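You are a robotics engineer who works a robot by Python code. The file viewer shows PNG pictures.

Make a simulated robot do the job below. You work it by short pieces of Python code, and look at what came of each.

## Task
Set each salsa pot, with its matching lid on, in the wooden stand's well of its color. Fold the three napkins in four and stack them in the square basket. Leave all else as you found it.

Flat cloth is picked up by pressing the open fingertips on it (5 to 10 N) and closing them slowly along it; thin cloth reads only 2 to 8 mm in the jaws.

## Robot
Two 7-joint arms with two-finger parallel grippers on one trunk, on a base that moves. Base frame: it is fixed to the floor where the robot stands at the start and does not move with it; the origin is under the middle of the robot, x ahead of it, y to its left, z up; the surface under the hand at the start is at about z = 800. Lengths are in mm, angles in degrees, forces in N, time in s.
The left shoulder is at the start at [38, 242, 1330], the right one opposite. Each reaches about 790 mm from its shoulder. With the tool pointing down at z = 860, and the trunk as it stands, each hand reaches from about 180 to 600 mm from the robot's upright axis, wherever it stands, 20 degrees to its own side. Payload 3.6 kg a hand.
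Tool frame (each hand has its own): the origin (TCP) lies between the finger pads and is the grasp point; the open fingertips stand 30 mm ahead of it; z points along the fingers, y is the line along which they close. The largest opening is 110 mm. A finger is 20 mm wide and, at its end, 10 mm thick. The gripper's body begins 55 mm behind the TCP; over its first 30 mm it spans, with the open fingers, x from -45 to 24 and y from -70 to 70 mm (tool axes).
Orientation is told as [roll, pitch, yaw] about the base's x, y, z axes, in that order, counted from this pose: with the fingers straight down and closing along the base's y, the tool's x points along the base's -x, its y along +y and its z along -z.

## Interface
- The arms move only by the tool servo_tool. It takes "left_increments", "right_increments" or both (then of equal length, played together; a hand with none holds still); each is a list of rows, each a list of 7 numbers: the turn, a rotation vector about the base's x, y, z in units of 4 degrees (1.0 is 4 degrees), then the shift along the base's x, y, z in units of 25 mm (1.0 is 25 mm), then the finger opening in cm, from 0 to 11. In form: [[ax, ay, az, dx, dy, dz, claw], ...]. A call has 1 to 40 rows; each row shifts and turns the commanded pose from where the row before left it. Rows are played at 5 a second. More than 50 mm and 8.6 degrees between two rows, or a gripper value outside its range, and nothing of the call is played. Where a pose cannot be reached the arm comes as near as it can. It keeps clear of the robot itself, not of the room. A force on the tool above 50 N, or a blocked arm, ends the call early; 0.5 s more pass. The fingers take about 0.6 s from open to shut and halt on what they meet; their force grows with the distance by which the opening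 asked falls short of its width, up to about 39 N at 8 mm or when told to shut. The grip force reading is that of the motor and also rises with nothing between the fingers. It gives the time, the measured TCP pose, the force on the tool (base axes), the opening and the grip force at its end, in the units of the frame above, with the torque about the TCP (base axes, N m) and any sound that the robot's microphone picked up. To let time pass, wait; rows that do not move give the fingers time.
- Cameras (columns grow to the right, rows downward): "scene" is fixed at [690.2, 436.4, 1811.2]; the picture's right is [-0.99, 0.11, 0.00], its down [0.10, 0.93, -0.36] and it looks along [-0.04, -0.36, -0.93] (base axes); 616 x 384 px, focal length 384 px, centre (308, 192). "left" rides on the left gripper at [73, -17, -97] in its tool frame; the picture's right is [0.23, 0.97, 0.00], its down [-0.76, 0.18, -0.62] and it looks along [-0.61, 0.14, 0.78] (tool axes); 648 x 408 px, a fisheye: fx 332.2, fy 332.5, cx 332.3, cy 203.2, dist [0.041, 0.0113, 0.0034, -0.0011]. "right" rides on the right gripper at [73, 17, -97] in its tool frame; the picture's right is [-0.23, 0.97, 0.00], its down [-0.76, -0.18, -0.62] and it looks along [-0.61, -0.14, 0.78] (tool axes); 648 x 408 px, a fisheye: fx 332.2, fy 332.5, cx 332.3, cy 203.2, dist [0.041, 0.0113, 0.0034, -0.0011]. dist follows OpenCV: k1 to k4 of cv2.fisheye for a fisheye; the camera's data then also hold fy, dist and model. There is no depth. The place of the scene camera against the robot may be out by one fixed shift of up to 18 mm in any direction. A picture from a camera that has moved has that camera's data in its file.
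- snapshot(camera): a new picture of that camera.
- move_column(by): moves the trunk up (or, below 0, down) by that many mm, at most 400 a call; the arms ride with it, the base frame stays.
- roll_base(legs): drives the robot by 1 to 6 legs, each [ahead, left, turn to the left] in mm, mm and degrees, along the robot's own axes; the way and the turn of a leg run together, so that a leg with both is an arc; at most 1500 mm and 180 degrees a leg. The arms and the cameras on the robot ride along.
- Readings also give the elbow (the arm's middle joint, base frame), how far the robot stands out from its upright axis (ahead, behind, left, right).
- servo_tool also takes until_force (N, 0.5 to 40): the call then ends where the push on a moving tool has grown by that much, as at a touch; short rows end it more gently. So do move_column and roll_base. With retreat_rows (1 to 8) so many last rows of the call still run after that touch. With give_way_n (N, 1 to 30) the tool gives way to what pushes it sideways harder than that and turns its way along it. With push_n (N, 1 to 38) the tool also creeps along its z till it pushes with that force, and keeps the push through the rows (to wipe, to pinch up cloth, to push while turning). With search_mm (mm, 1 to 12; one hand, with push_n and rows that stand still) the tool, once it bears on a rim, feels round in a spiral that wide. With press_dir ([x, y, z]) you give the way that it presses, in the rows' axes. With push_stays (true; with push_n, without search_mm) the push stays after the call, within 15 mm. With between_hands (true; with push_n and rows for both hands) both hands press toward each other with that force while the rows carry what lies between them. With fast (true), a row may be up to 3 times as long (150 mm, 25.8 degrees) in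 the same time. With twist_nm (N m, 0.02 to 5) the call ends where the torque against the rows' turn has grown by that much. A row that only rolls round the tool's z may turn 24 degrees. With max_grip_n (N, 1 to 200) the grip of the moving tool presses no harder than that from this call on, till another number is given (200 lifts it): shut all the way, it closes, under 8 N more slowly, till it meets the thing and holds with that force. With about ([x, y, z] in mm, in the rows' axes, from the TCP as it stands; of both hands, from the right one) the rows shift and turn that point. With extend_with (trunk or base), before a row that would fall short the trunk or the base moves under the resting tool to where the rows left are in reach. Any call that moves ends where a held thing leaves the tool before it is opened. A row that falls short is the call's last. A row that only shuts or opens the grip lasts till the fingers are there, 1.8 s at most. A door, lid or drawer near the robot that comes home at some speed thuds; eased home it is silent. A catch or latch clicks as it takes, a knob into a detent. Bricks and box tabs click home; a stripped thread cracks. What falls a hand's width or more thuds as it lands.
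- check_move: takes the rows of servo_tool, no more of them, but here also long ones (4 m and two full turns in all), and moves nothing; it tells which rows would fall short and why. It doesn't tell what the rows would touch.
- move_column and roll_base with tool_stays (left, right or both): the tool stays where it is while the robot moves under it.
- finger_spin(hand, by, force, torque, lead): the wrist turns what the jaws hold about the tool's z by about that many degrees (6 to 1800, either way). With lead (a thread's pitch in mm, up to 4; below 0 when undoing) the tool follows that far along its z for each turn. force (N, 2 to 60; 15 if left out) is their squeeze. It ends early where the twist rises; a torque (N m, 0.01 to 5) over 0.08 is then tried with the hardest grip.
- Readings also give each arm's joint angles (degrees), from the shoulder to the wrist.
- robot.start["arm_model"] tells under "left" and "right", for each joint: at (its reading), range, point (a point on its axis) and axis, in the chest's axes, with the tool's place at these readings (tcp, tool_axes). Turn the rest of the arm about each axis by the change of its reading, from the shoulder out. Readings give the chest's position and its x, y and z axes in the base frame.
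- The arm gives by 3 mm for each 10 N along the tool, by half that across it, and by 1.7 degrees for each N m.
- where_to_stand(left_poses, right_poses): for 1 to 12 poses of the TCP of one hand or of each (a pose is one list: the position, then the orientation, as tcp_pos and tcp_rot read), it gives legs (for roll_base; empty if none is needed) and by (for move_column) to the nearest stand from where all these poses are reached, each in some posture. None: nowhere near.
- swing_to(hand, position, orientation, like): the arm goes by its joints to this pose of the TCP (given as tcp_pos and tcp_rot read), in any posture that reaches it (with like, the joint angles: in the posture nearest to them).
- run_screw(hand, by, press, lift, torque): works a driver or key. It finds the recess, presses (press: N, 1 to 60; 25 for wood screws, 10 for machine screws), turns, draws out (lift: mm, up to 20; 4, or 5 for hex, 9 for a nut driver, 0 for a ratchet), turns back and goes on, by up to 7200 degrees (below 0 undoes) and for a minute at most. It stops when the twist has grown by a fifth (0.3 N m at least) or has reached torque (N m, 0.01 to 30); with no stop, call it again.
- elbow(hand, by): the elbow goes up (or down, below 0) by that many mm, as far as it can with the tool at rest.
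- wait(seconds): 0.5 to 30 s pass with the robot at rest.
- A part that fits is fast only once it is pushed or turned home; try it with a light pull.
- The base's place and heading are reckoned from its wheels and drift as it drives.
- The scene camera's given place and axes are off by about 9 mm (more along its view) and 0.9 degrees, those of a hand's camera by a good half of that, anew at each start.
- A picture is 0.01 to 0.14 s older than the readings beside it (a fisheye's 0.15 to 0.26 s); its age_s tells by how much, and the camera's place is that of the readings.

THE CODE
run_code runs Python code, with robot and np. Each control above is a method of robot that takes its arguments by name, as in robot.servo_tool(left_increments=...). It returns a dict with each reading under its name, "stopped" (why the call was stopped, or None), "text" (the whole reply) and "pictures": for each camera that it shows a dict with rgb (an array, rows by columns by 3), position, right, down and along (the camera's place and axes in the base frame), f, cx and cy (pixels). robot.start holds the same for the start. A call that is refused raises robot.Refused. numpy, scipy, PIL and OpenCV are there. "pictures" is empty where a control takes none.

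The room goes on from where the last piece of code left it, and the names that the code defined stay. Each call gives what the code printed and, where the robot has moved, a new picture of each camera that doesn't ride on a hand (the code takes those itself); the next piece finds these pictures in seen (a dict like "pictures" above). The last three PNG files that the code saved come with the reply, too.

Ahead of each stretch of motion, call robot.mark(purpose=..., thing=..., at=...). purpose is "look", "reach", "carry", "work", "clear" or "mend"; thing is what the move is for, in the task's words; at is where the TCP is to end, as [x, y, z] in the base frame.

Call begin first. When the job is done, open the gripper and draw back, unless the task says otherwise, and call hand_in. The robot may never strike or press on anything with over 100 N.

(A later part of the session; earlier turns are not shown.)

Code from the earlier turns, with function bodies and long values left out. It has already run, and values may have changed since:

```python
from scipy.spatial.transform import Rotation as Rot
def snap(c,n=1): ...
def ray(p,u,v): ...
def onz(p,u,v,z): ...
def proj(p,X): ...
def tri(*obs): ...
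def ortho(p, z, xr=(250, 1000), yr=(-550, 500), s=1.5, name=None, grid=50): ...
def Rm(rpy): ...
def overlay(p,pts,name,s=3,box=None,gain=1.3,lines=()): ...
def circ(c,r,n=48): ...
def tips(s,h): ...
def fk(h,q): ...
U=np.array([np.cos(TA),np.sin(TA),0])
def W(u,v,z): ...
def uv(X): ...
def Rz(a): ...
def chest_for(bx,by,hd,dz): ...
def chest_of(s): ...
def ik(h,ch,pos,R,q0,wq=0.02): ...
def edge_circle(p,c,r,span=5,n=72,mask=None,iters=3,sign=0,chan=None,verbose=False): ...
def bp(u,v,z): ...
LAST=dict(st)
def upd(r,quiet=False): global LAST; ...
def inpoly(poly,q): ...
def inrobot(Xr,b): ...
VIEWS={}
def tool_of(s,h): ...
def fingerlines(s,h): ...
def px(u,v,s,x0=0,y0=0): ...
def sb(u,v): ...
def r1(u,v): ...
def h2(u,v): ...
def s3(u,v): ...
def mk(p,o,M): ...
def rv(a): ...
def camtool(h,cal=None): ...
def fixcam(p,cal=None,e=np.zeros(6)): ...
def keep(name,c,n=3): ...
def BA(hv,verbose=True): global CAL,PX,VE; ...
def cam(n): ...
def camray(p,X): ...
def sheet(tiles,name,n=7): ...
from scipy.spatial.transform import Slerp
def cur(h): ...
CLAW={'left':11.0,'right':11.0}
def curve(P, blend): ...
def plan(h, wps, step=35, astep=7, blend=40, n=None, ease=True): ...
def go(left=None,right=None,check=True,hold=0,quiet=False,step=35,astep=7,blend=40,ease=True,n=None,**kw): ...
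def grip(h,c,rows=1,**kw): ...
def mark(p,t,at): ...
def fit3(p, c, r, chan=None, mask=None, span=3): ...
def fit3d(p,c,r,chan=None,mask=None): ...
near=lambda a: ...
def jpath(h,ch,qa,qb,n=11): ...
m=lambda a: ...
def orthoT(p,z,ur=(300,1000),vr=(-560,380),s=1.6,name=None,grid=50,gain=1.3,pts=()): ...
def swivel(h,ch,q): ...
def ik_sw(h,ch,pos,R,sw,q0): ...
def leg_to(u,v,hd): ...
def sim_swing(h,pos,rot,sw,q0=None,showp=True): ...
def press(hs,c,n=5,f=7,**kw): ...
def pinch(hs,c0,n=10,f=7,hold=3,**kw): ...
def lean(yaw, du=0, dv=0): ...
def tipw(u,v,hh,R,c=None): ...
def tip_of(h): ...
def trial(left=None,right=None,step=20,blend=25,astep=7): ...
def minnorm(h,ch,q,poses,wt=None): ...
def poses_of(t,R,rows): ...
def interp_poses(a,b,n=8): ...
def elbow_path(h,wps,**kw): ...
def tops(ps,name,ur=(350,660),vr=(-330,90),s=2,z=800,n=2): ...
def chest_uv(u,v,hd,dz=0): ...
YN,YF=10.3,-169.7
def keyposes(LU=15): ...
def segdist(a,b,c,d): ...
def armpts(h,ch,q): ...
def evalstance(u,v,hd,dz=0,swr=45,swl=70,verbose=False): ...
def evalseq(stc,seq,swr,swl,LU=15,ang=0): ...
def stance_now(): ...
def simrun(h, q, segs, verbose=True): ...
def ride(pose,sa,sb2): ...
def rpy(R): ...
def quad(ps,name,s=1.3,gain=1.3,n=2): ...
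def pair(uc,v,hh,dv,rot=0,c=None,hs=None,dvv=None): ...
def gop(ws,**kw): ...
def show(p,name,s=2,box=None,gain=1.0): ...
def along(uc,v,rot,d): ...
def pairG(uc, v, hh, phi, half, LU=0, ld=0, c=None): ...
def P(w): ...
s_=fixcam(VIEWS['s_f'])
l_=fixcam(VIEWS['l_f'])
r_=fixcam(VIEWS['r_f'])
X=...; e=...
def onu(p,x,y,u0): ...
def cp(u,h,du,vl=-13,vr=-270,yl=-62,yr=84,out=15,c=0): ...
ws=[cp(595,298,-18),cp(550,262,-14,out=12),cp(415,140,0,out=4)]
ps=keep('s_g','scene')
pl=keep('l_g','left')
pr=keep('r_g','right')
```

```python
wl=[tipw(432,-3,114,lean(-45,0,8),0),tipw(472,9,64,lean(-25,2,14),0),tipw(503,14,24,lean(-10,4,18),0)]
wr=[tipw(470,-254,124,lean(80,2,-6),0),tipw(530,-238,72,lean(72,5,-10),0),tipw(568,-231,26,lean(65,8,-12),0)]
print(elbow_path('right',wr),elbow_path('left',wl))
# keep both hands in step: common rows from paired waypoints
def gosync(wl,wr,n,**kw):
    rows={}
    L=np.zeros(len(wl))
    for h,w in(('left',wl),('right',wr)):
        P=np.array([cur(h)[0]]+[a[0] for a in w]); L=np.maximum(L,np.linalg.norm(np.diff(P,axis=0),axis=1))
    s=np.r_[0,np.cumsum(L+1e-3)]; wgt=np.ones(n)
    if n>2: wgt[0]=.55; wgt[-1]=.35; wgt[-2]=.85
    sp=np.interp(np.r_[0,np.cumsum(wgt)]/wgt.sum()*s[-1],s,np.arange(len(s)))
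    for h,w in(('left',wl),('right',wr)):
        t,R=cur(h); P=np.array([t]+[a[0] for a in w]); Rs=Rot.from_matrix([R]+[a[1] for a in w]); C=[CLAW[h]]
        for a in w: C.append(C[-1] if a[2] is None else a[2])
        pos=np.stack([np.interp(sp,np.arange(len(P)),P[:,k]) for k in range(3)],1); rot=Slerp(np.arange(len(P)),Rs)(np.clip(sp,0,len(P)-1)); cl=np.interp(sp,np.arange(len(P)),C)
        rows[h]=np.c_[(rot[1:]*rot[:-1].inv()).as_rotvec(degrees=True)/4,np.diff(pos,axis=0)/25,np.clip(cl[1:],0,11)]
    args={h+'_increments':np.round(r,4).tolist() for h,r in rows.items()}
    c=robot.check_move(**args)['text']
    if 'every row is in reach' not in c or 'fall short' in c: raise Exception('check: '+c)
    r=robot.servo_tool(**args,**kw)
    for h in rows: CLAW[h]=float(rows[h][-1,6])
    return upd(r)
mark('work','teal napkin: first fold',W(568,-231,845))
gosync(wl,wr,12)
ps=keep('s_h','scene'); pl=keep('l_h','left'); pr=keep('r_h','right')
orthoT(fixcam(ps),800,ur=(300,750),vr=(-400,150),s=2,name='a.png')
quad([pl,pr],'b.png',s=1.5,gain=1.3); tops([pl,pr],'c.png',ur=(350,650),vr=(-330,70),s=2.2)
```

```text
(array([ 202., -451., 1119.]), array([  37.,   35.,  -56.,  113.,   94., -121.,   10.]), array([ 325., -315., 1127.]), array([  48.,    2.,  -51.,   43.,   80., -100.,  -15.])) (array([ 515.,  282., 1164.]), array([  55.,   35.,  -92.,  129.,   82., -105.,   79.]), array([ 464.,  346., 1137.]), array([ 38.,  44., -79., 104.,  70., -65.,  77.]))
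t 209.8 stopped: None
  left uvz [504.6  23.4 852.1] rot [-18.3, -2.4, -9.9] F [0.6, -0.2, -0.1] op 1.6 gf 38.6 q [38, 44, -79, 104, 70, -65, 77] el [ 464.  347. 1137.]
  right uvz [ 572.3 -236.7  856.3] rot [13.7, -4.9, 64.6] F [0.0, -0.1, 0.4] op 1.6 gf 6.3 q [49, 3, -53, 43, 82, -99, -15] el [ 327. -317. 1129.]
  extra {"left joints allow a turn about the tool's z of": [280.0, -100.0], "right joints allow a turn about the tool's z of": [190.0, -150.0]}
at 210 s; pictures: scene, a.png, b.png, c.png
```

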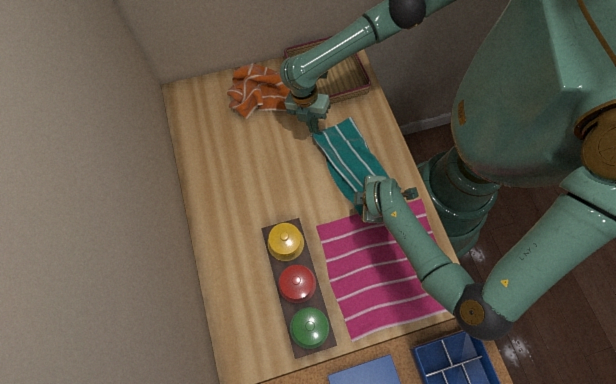

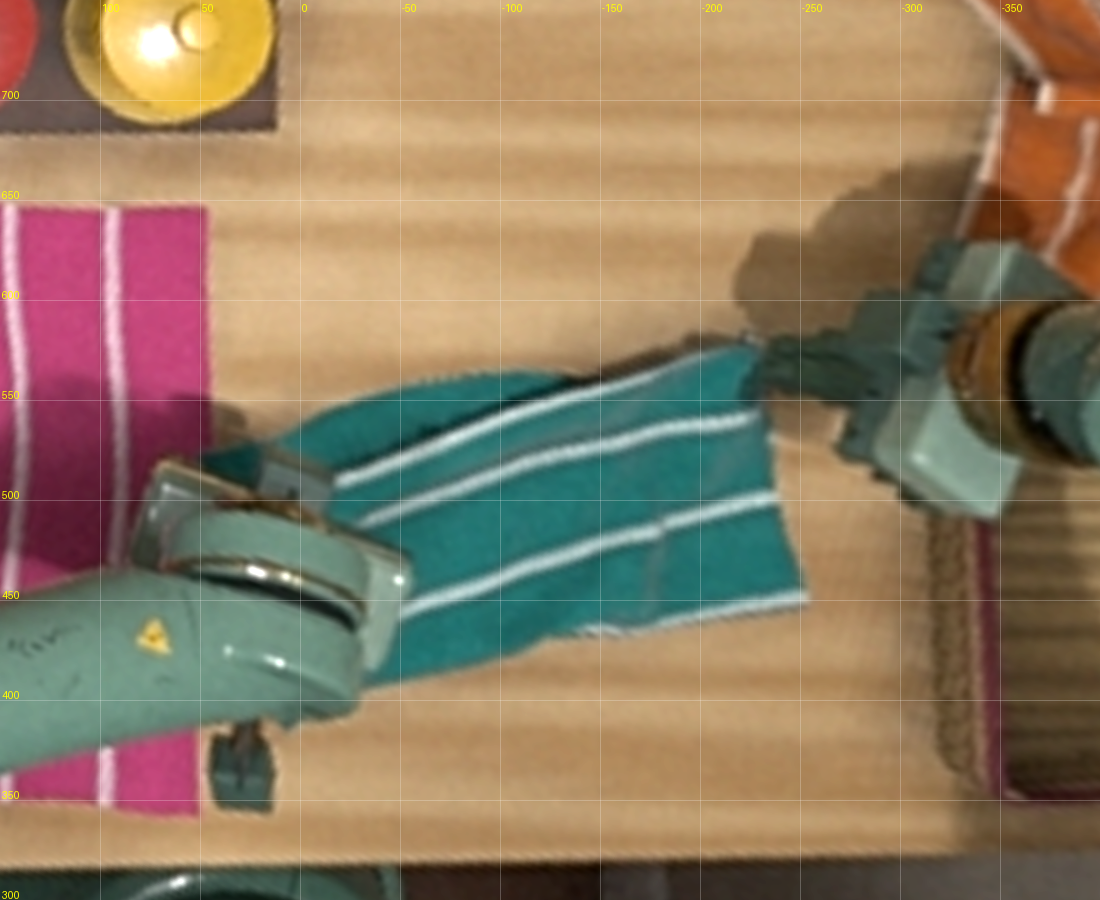

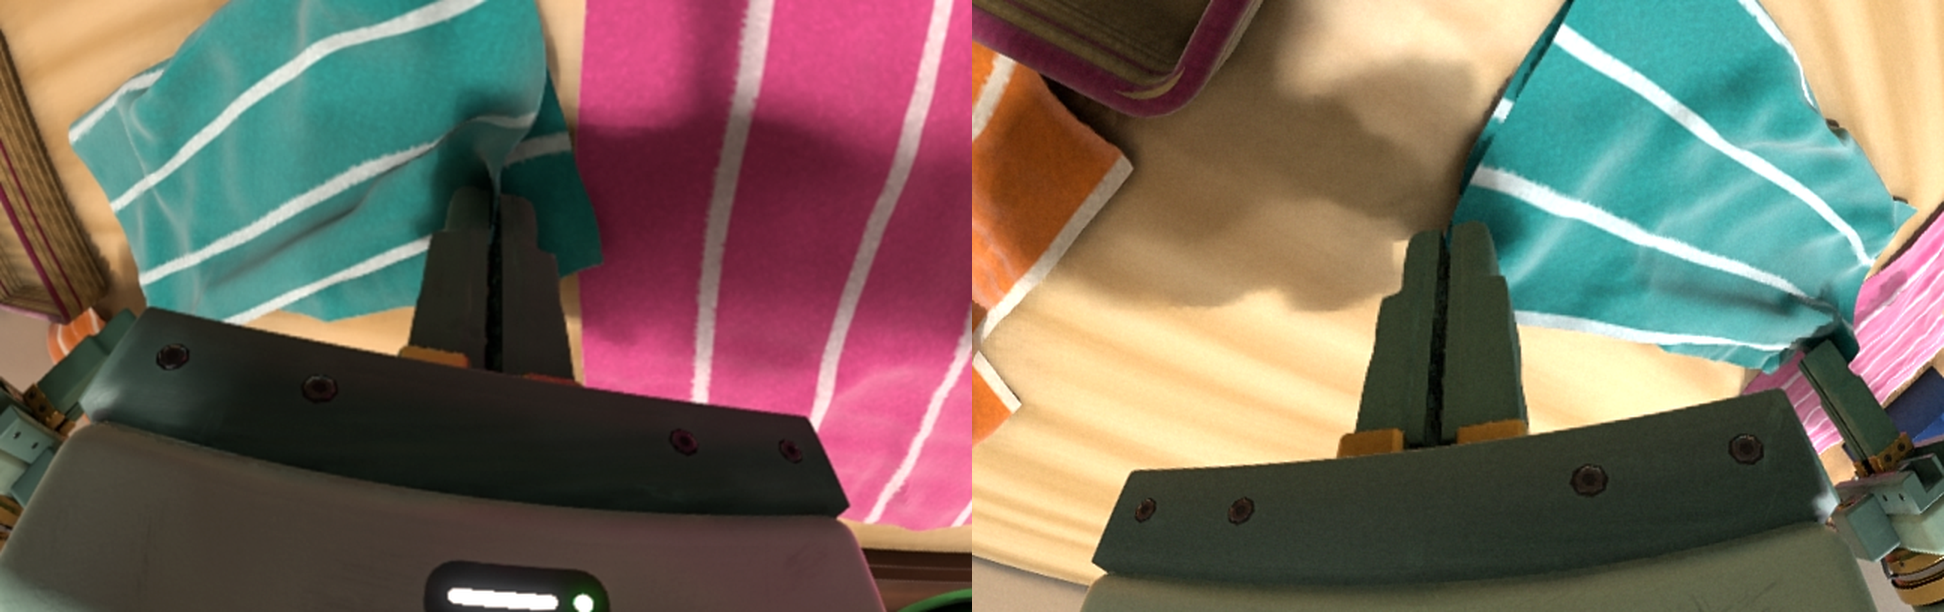

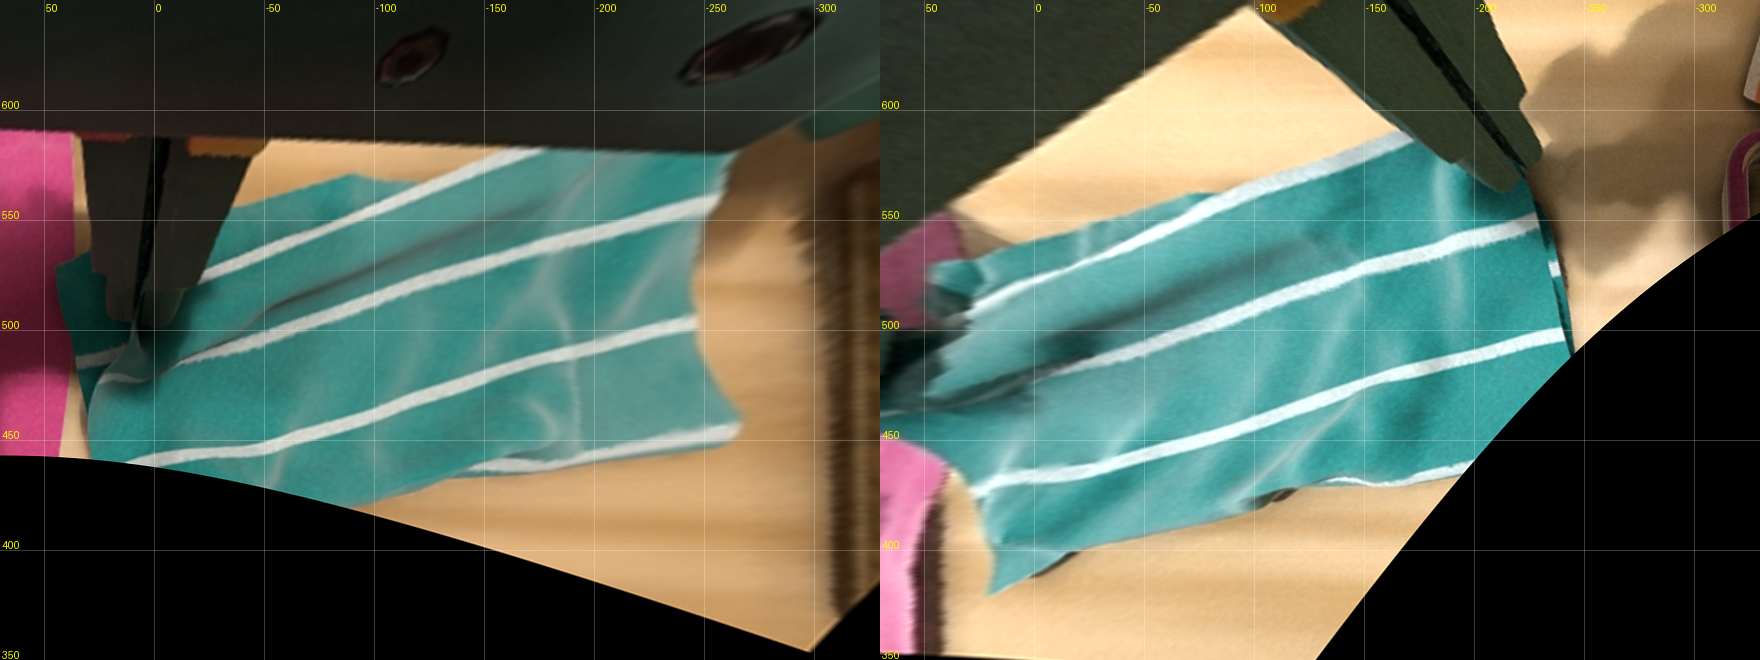

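```python
RL2=lean(-10,4,18); RR2=lean(65,8,-12)
gosync([tipw(524,18,18,RL2,0),tipw(524,19,9,RL2,0)],[tipw(559,-231,18,RR2,0),tipw(557,-231,9,RR2,0)],4)
mark('clear','teal napkin',W(530,35,900))
gosync([tipw(527,32,12,RL2,2.8)],[tipw(567,-239,12,RR2,2.8)],3)
go([tipw(529,40,45,RL2,3.2),tipw(535,30,105,lean(-40,0,12),4.2)],[tipw(570,-243,45,RR2,3.2),tipw(535,-235,105,lean(60,0,-8),4.2)],step=28,blend=20)
ps=keep('s_i','scene'); pl=keep('l_i','left'); pr=keep('r_i','right')
orthoT(fixcam(ps),800,ur=(300,750),vr=(-400,150),s=2,name='a.png')
quad([pl,pr],'b.png',s=1.5,gain=1.3); tops([pl,pr],'c.png',ur=(350,650),vr=(-330,90),s=2.2)
```

```text
t 210.9 stopped: None
  left uvz [526.3  28.4 837.4] rot [-18.2, -2.4, -9.6] F [0.8, -0.2, 0.1] op 1.6 gf 39.0 q [39, 43, -79, 98, 73, -63, 71] el [ 466.  341. 1135.]
  right uvz [ 561.9 -237.5  837.5] rot [13.7, -4.9, 64.6] F [0.4, 0.0, 0.6] op 1.6 gf 5.9 q [47, 3, -54, 42, 80, -96, -16] el [ 320. -316. 1121.]
  extra {"left joints allow a turn about the tool's z of": [250.0, -110.0], "right joints allow a turn about the tool's z of": [190.0, -150.0]}
t 212.0 stopped: None
  left uvz [529.3  41.9 840.5] rot [-18.2, -2.3, -9.6] F [0.6, -0.3, -0.3] op 27.8 gf 0.0 q [38, 45, -78, 99, 74, -62, 69] el [ 464.  352. 1142.]
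  right uvz [ 570.9 -246.1  841.1] rot [13.2, -5.0, 64.1] F [0.2, 0.0, 0.3] op 27.8 gf 0.1 q [49, 2, -53, 39, 80, -95, -18] el [ 327. -315. 1129.]
  extra {"left joints allow a turn about the tool's z of": [250.0, -110.0], "right joints allow a turn about the tool's z of": [190.0, -150.0]}
t 213.9 stopped: None
  left uvz [534.9  35.3 934.2] rot [-7.6, -9.2, -39.3] F [0.7, -0.2, -0.1] op 42.6 gf 0.0 q [50, 48, -81, 115, 79, -82, 60] el [ 494.  354. 1182.]
  right uvz [ 534.6 -238.8  934.9] rot [5.3, -6.3, 59.9] F [0.3, -0.3, 0.4] op 40.6 gf 0.0 q [43, 18, -54, 85, 86, -114, 16] el [ 270. -386. 1111.]
  extra {"left joints allow a turn about the tool's z of": [230.0, -110.0], "right joints allow a turn about the tool's z of": [170.0, -180.0]}
at 214 s; pictures: scene, a.png, b.png, c.png
```

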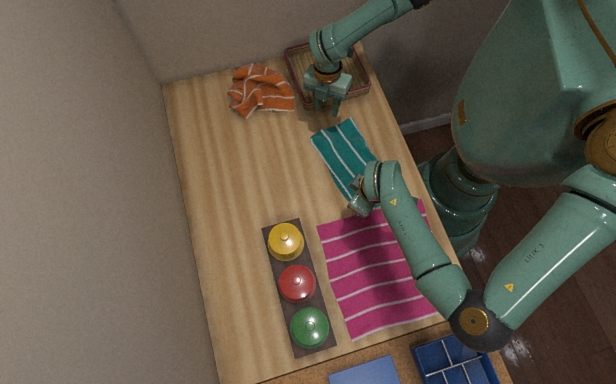

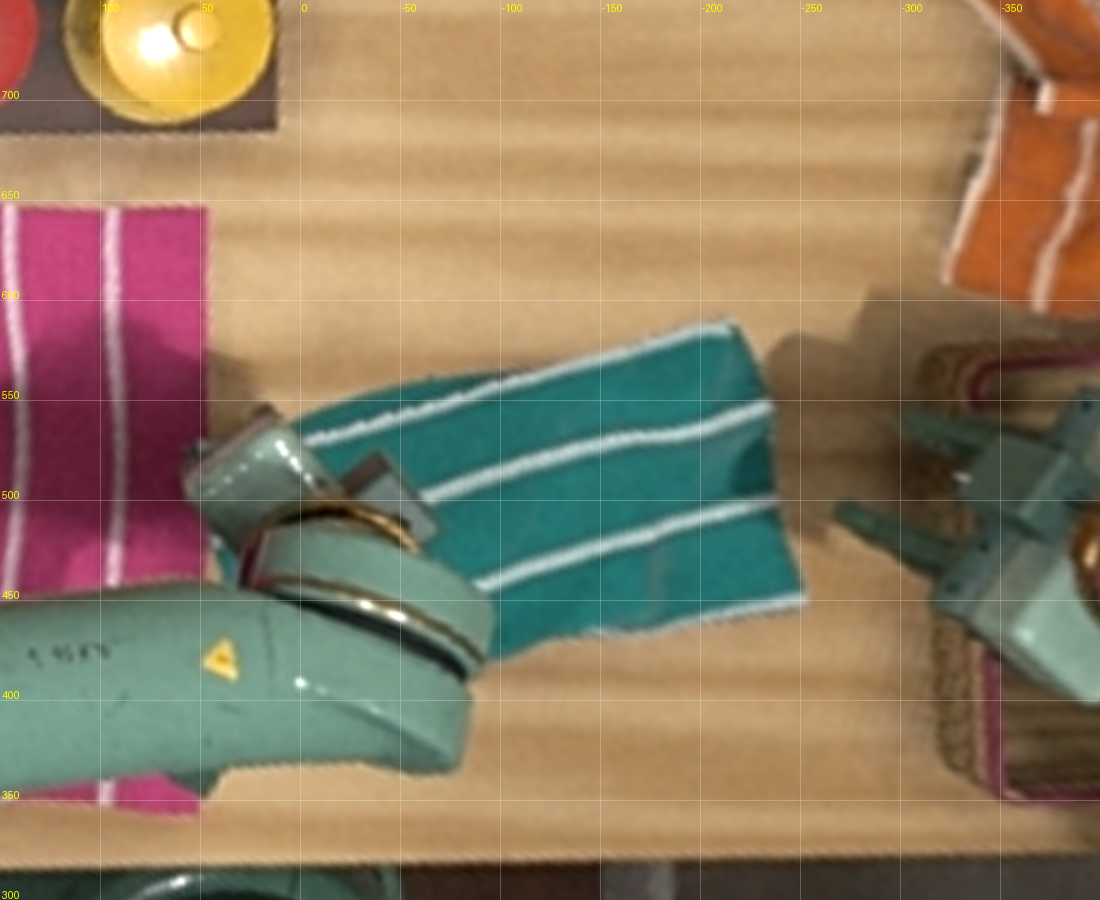

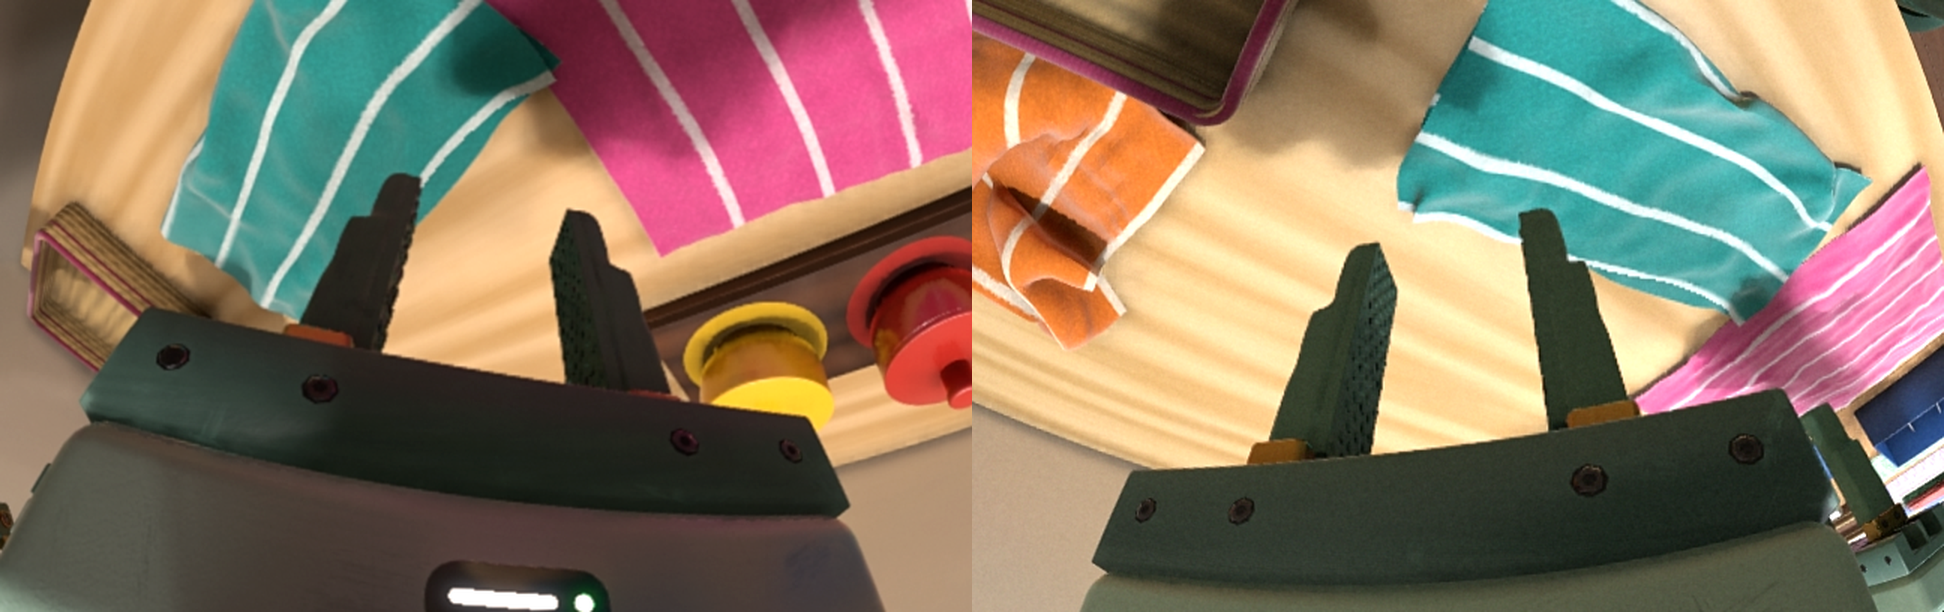

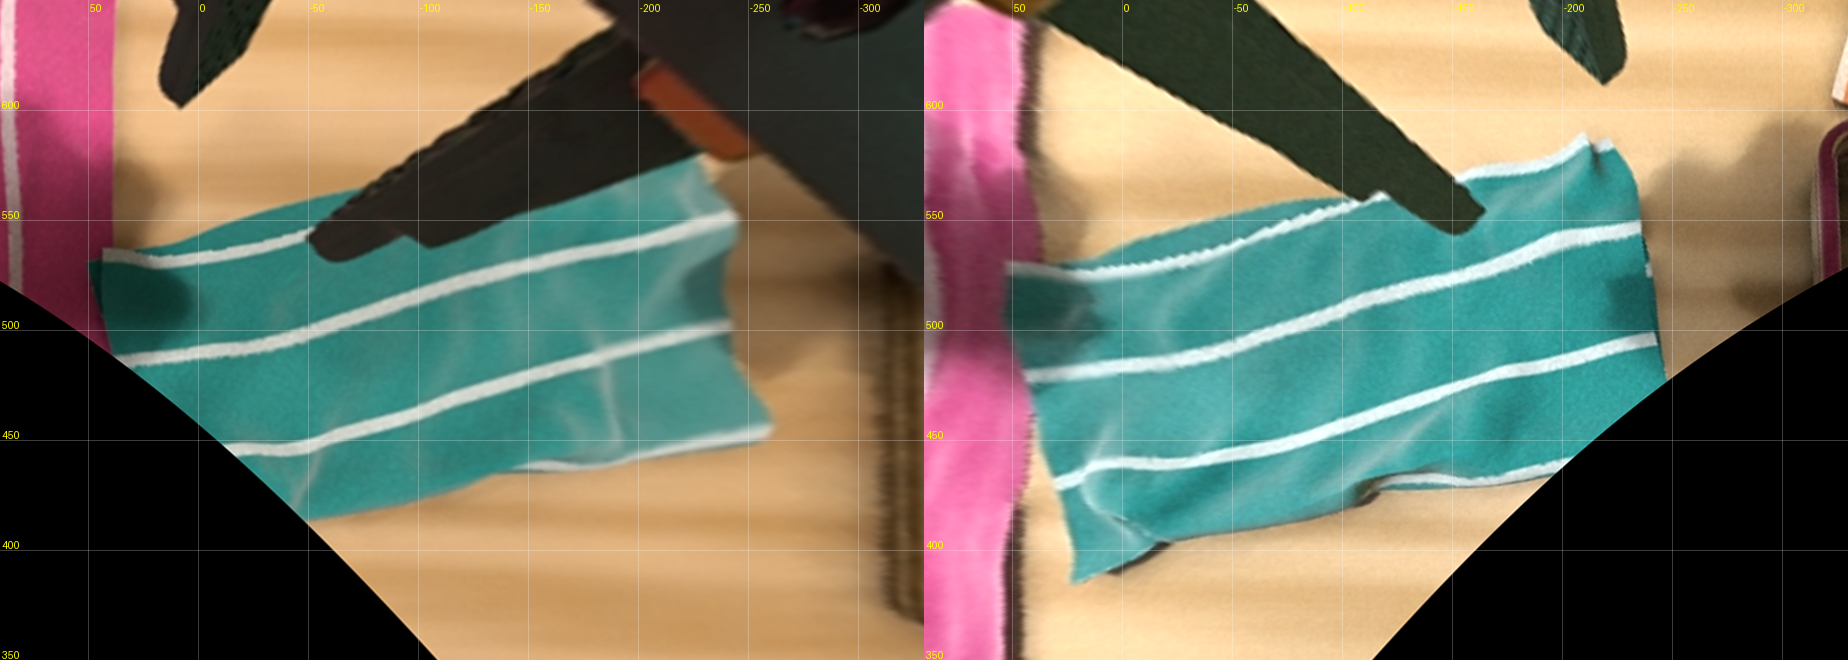

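```python
print(swivel('right',chest_of(LAST),LAST['right_joint angles']))
S=tuple(stance_now()); SB=(150,-78,-62)
def PG(*a,**k):
    w=pairG(*a,**k); return {h:(w[h][0],w[h][1]) for h in w}
for SA in (S,(150,-35,-30)):
    print('SA',SA)
    p0=PG(490,-105,60,10,66,12); p1=PG(490,-105,0,10,66,12); p2=PG(480,-150,170,6,66,12); p3=PG(472,-222,196,1.8,66,12)
    ends=[PG(469,v,h,1.8,66,12,-l) for v,h,l in((-290,158,0),(-380,114,5),(-445,68,13),(-484,22,16))]
    for h in('right','left'):
        segs=[(S,cur(h)),(SA,p0[h]),(SA,p1[h]),(SA,p2[h]),(SA,p3[h]),(SB,p3[h])]+[(SB,e[h]) for e in ends]
        simrun(h,LAST[h+'_joint angles'],segs)
```

```text
(np.float64(47.0153488136766), np.float64(483.0464273430279))
SA (np.float64(145.58651029011907), np.float64(-7.04471585978187), np.float64(-19.5))
  right [ 419. -118.  889.] err 0 margin 35 min elv -387 [  21   15  -65  109   53 -114   75] [ 183. -333. 1040.]
  right [ 419. -118.  829.] err 0 margin 37 min elv -334 [ 20  15 -69  98  44 -97  69] [ 180. -333. 1039.]
  right [ 408. -158.  999.] err 0 margin 12 min elv -346 [  22   16  -54  128   85 -152  103] [ 193. -345. 1047.]
  right [ 400. -224. 1025.] err 0 margin 9 min elv -404 [  25   27  -47  135   97 -153  108] [ 181. -404. 1071.]
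  right [ 400. -224. 1025.] err 0 margin 7 min elv -389 [  29  -16  -68  102   79 -148   75] [ 117. -295. 1072.]
  right [ 397. -292.  987.] err 0 margin 9 min elv -331 [  31   -8  -63   98   71 -132   57] [  90. -331. 1068.]
  right [ 397. -380.  943.] err 0 margin 16 min elv -368 [  36   -2  -61   88   61 -114   39] [  72. -368. 1077.]
  right [ 397. -441.  897.] err 0 margin 21 min elv -384 [ 39   0 -65  77  49 -97  28] [  67. -384. 1085.]
  right [ 397. -478.  850.] err 0 margin 22 min elv -387 [ 41  -1 -68  63  43 -82  21] [  76. -387. 1091.]
  left [561. -92. 889.] err 0 margin 34 min elv 181 [ 58  17 -85  74  99 -92 -67] [ 522.  181. 1158.]
  left [561. -92. 829.] err 0 margin 35 min elv 159 [ 53  12 -85  61  93 -84 -77] [ 501.  159. 1133.]
  left [ 552. -142.  999.] err 0 margin 35 min elv 146 [  70   12  -84   79  113 -105  -56] [ 546.  146. 1212.]
  left [ 544. -220. 1025.] err 0 margin 19 min elv 64 [  74   -4  -83   61  116 -108  -61] [ 522.   64. 1233.]
  left [ 544. -220. 1025.] err 0 margin 17 min elv 45 [ 61  73 -80 127 107 -88 -38] [ 686.   45. 1272.]
  left [ 541. -288.  987.] err 0 margin 20 min elv -22 [ 61  59 -81 112 105 -88 -39] [ 679.  -22. 1236.]
  left [ 541. -375.  943.] err 0 margin 35 min elv -86 [ 59  44 -79  92  99 -82 -47] [ 652.  -86. 1199.]
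  left [ 541. -436.  897.] err 0 margin 54 min elv -120 [ 55  34 -76  76  90 -69 -59] [ 619. -120. 1167.]
  left [ 541. -474.  850.] err 0 margin 47 min elv -155 [ 53  24 -74  57  88 -61 -72] [ 579. -155. 1145.]
SA (150, -35, -30)
  right [ 419. -118.  889.] err 0 margin 27 min elv -384 [  23    4  -71  100   51 -113   70] [ 167. -317. 1040.]
  right [ 419. -118.  829.] err 0 margin 27 min elv -319 [ 23   4 -75  89  44 -97  64] [ 166. -318. 1040.]
  right [ 408. -158.  999.] err 0 margin 9 min elv -327 [  21    2  -58  119   80 -155   95] [ 167. -309. 1038.]
  right [ 400. -224. 1025.] err 0 margin 0 min elv -371 [  27   12  -52  126   99 -164  108] [ 165. -371. 1054.]
  right [ 400. -224. 1025.] err 0 margin 0 min elv -352 [  25  -17  -66  102   76 -151   73] [ 115. -277. 1066.]
  right [ 397. -292.  987.] err 0 margin 7 min elv -321 [  29   -9  -61   98   69 -134   55] [  90. -321. 1065.]
  right [ 397. -380.  943.] err 0 margin 15 min elv -361 [  35   -3  -60   88   60 -115   38] [  72. -361. 1074.]
  right [ 397. -441.  897.] err 0 margin 21 min elv -379 [ 38   0 -63  77  48 -98  28] [  67. -379. 1082.]
  right [ 397. -478.  850.] err 0 margin 22 min elv -384 [ 40  -1 -66  63  42 -82  20] [  76. -384. 1089.]
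  left [561. -92. 889.] err 0 margin 32 min elv 187 [ 55  36 -85  92  96 -86 -59] [ 570.  187. 1168.]
  left [561. -92. 829.] err 0 margin 54 min elv 171 [ 50  31 -85  81  91 -79 -68] [ 552.  171. 1140.]
  left [ 552. -142.  999.] err 0 margin 45 min elv 149 [  69   32  -85   99  111 -100  -48] [ 596.  149. 1219.]
  left [ 544. -220. 1025.] err 0 margin 41 min elv 70 [  74   18  -85   85  116 -104  -50] [ 589.   70. 1232.]
  left [ 544. -220. 1025.] err 0 margin 17 min elv 44 [ 63  73 -82 127 107 -87 -38] [ 687.   44. 1275.]
  left [ 541. -288.  987.] err 0 margin 20 min elv -23 [ 63  59 -83 112 105 -87 -39] [ 680.  -23. 1240.]
  left [ 541. -375.  943.] err 0 margin 35 min elv -88 [ 60  45 -81  92  99 -81 -47] [ 653.  -88. 1204.]
  left [ 541. -436.  897.] err 0 margin 54 min elv -122 [ 56  35 -78  76  91 -68 -59] [ 621. -122. 1172.]
  left [ 541. -474.  850.] err 0 margin 47 min elv -157 [ 54  24 -76  57  89 -60 -72] [ 581. -157. 1148.]
at 214 s; pictures: none, as the robot has not moved
```

```python
w=pairG(490,-104,55,10,66,12,0,4.6)
wl=[tipw(560,-20,105,lean(-100,6,8),4.6),w['left']]; wr=[tipw(450,-190,100,lean(35,-6,-4),4.6),w['right']]
print(elbow_path('right',wr),elbow_path('left',wl)); print(trial(wl,wr,step=30,astep=8))
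mark('reach','teal napkin: middle of the folded strip',w['right'][0])
go(wl,wr,step=30,astep=8,blend=50)
ps=keep('s_j','scene'); pl=keep('l_j','left'); pr=keep('r_j','right')
quad([pl,pr],'b.png',s=1.5,gain=1.3); tops([pl,pr],'c.png',ur=(370,610),vr=(-280,70),s=2.7)
```

```text
(array([ 230., -395., 1090.]), array([  35.,   22.,  -57.,  102.,   79., -115.,   44.]), array([ 185., -336., 1045.]), array([  22.,   15.,  -66.,  107.,   52., -111.,   75.])) (array([ 516.,  179., 1154.]), array([ 57.,  16., -83.,  72.,  97., -92., -68.]), array([ 516.,  179., 1154.]), array([ 57.,  16., -83.,  72.,  97., -92., -68.]))
(17, 'every row is in reach')
t 217.8 stopped: None
  left uvz [561.5 -91.7 884.9] rot [-0.2, -12.4, -159.9] F [1.1, 0.3, -0.2] op 45.8 gf 0.2 q [57, 16, -83, 72, 98, -93, -68] el [ 516.  179. 1154.]
  right uvz [ 419.5 -116.6  883.9] rot [-0.1, -11.8, 20.1] F [0.5, -0.2, 0.3] op 46.7 gf 0.2 q [21, 15, -65, 107, 52, -112, 75] el [ 183. -333. 1043.]
  extra {"left joints allow a turn about the tool's z of": [100.0, -240.0], "right joints allow a turn about the tool's z of": [90.0, -290.0]}
at 218 s; pictures: scene, b.png, c.png
```

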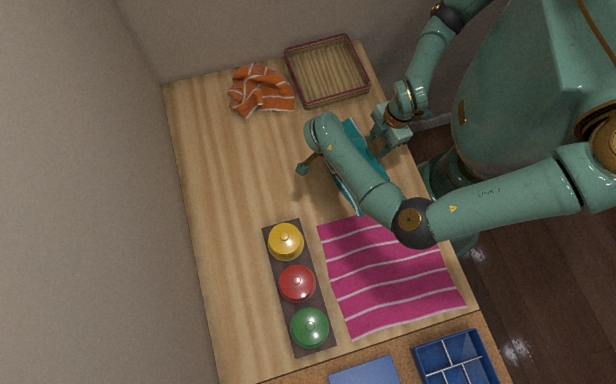

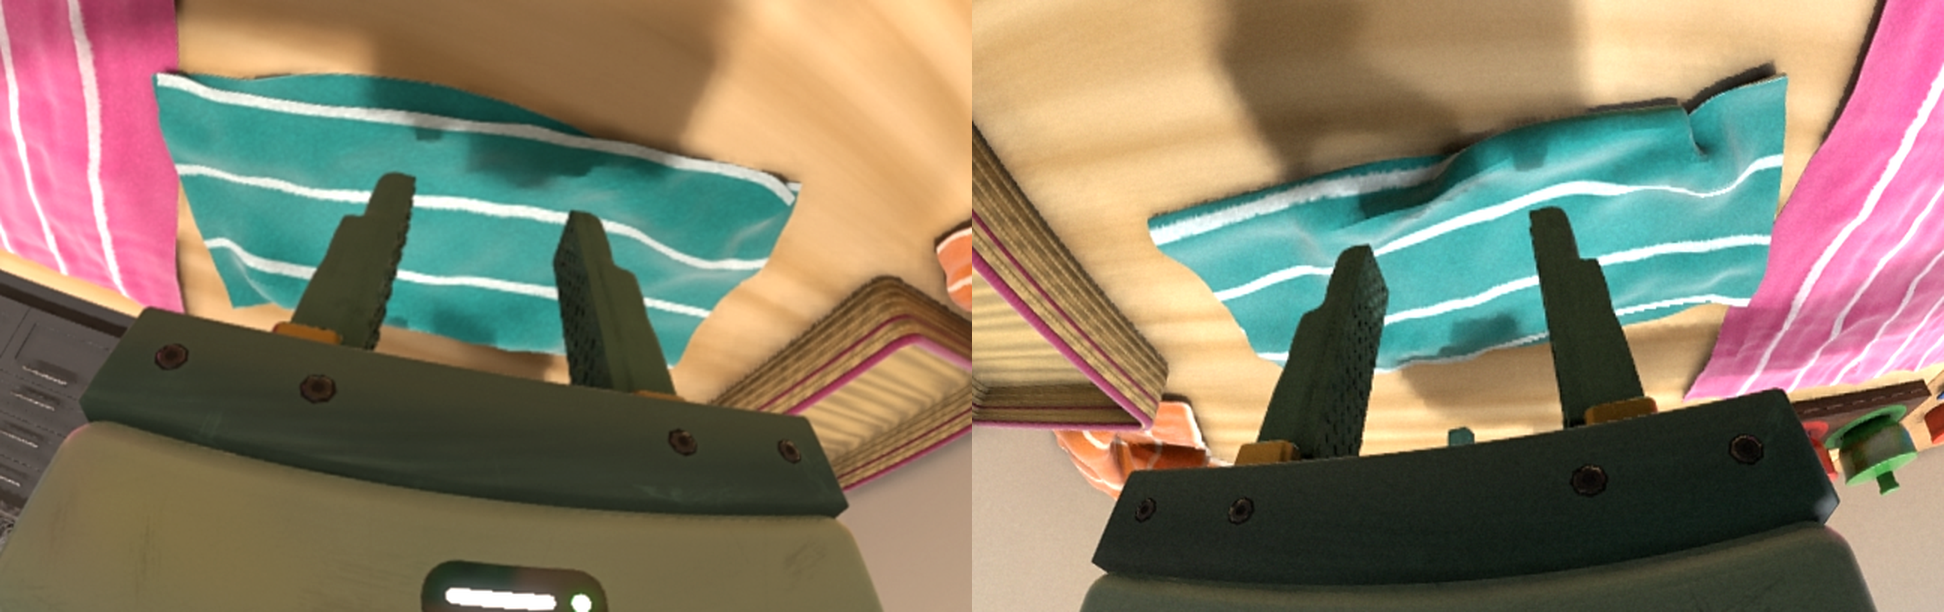

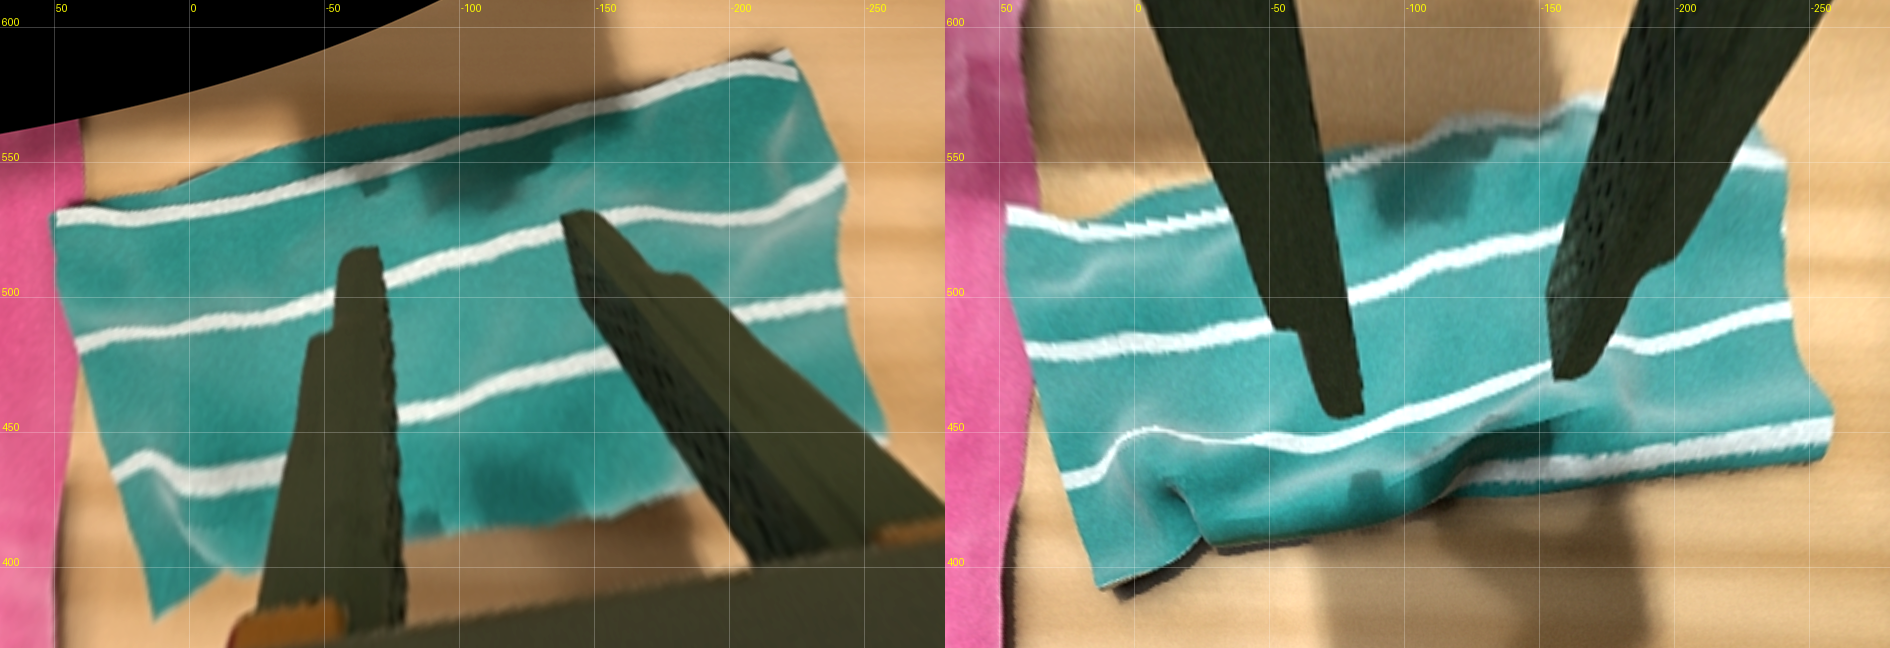

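```python
RLp=Rz(6)@lean(YF,12,0.7); RRp=Rz(12)@lean(YN,-12,0)
go([tipw(558,-92,28,RLp,4.6),tipw(558,-92,8,RLp,4.6)],[tipw(421.5,-121,30,RRp,4.6),tipw(421.5,-121,9,RRp,4.6)],step=20,blend=10,quiet=True)
mark('work','teal napkin: pinch the middle of the strip',W(417,-121,831))
press(['left','right'],4.6,n=6)
pl=keep('l_k','left'); pr=keep('r_k','right')
quad([pl,pr],'b.png',s=1.5,gain=1.5); print(tip_of('left'),tip_of('right'))
```

```text
t 221.1 stopped: None
  left uvz [563.1 -91.1 833.7] rot [0.5, -11.6, -163.5] F [1.5, 0.8, 6.8] op 45.8 gf 0.7 q [52, 11, -82, 60, 92, -86, -80] el [ 498.  160. 1133.]
  right uvz [ 416.4 -123.1  831. ] rot [0.3, -12.3, 22.5] F [-0.6, -4.5, 10.0] op 46.1 gf 0.0 q [21, 16, -69, 99, 44, -96, 66] el [ 177. -339. 1044.]
  extra {'left_mean force': [1.05, 0.61, 5.51], 'right_mean force': [0.02, -1.99, 4.23], "left joints allow a turn about the tool's z of": [90.0, -250.0], "right joints allow a turn about the tool's z of": [110.0, -290.0]}
[('left', [0.18, 0.07, -0.04]), ('right', [0.08, 0.26, 0.11])]
[557.1 -92.1 804.3] [ 422.6 -121.6  801.7]
at 221 s; pictures: scene, b.png
```

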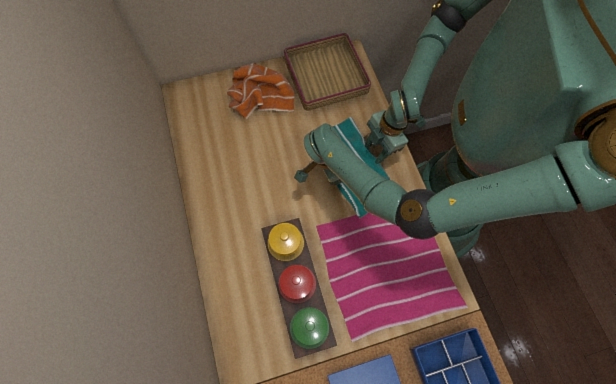

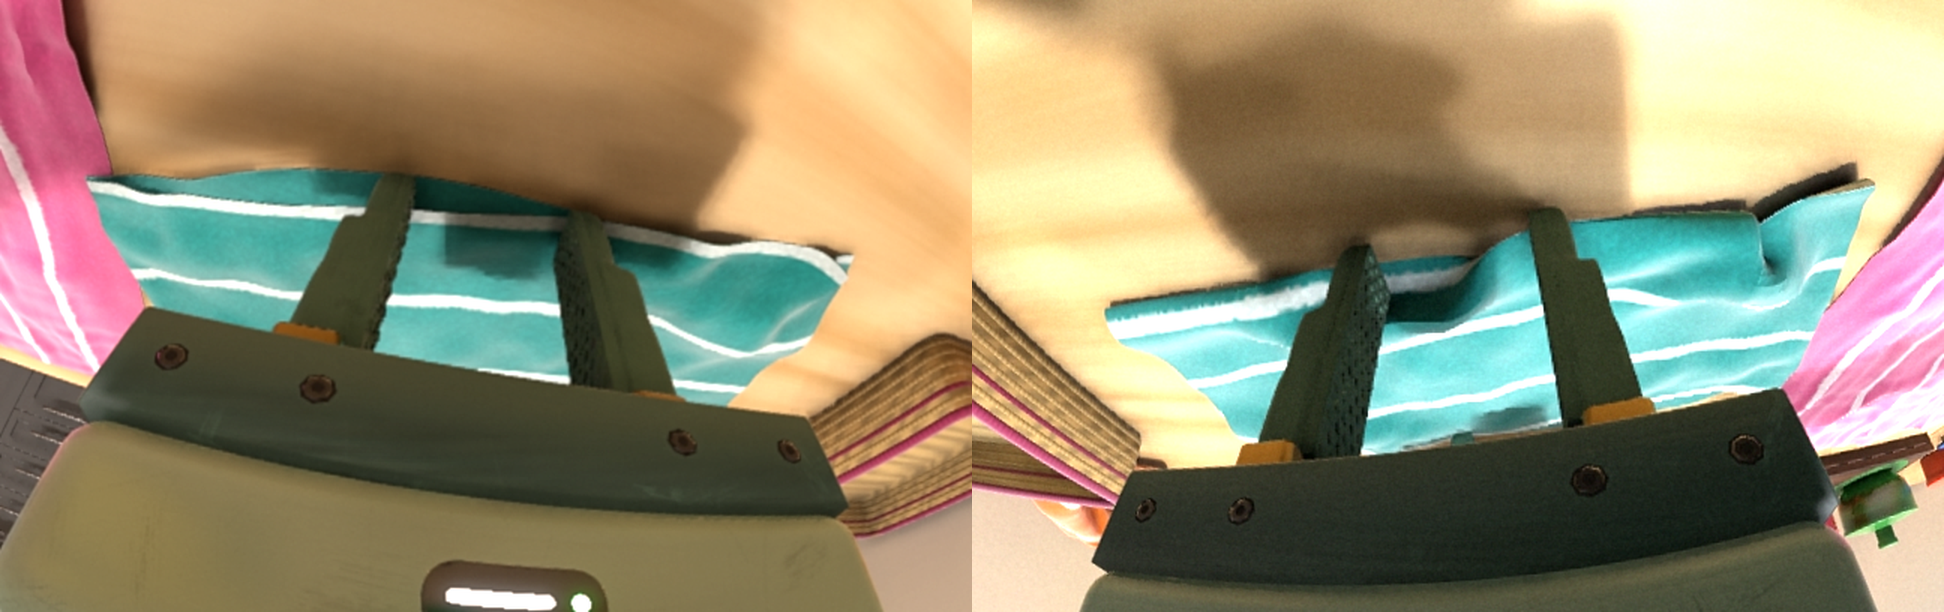

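```python
show(VIEWS['r_k'],'a.png',6,(200,100,440,260),1.5); show(VIEWS['l_k'],'b.png',6,(210,80,450,240),1.6)
tops([VIEWS['l_k']],'c.png',ur=(510,590),vr=(-160,-30),s=7,n=1)
```

```text
at 221 s; pictures: a.png, b.png, c.png
```

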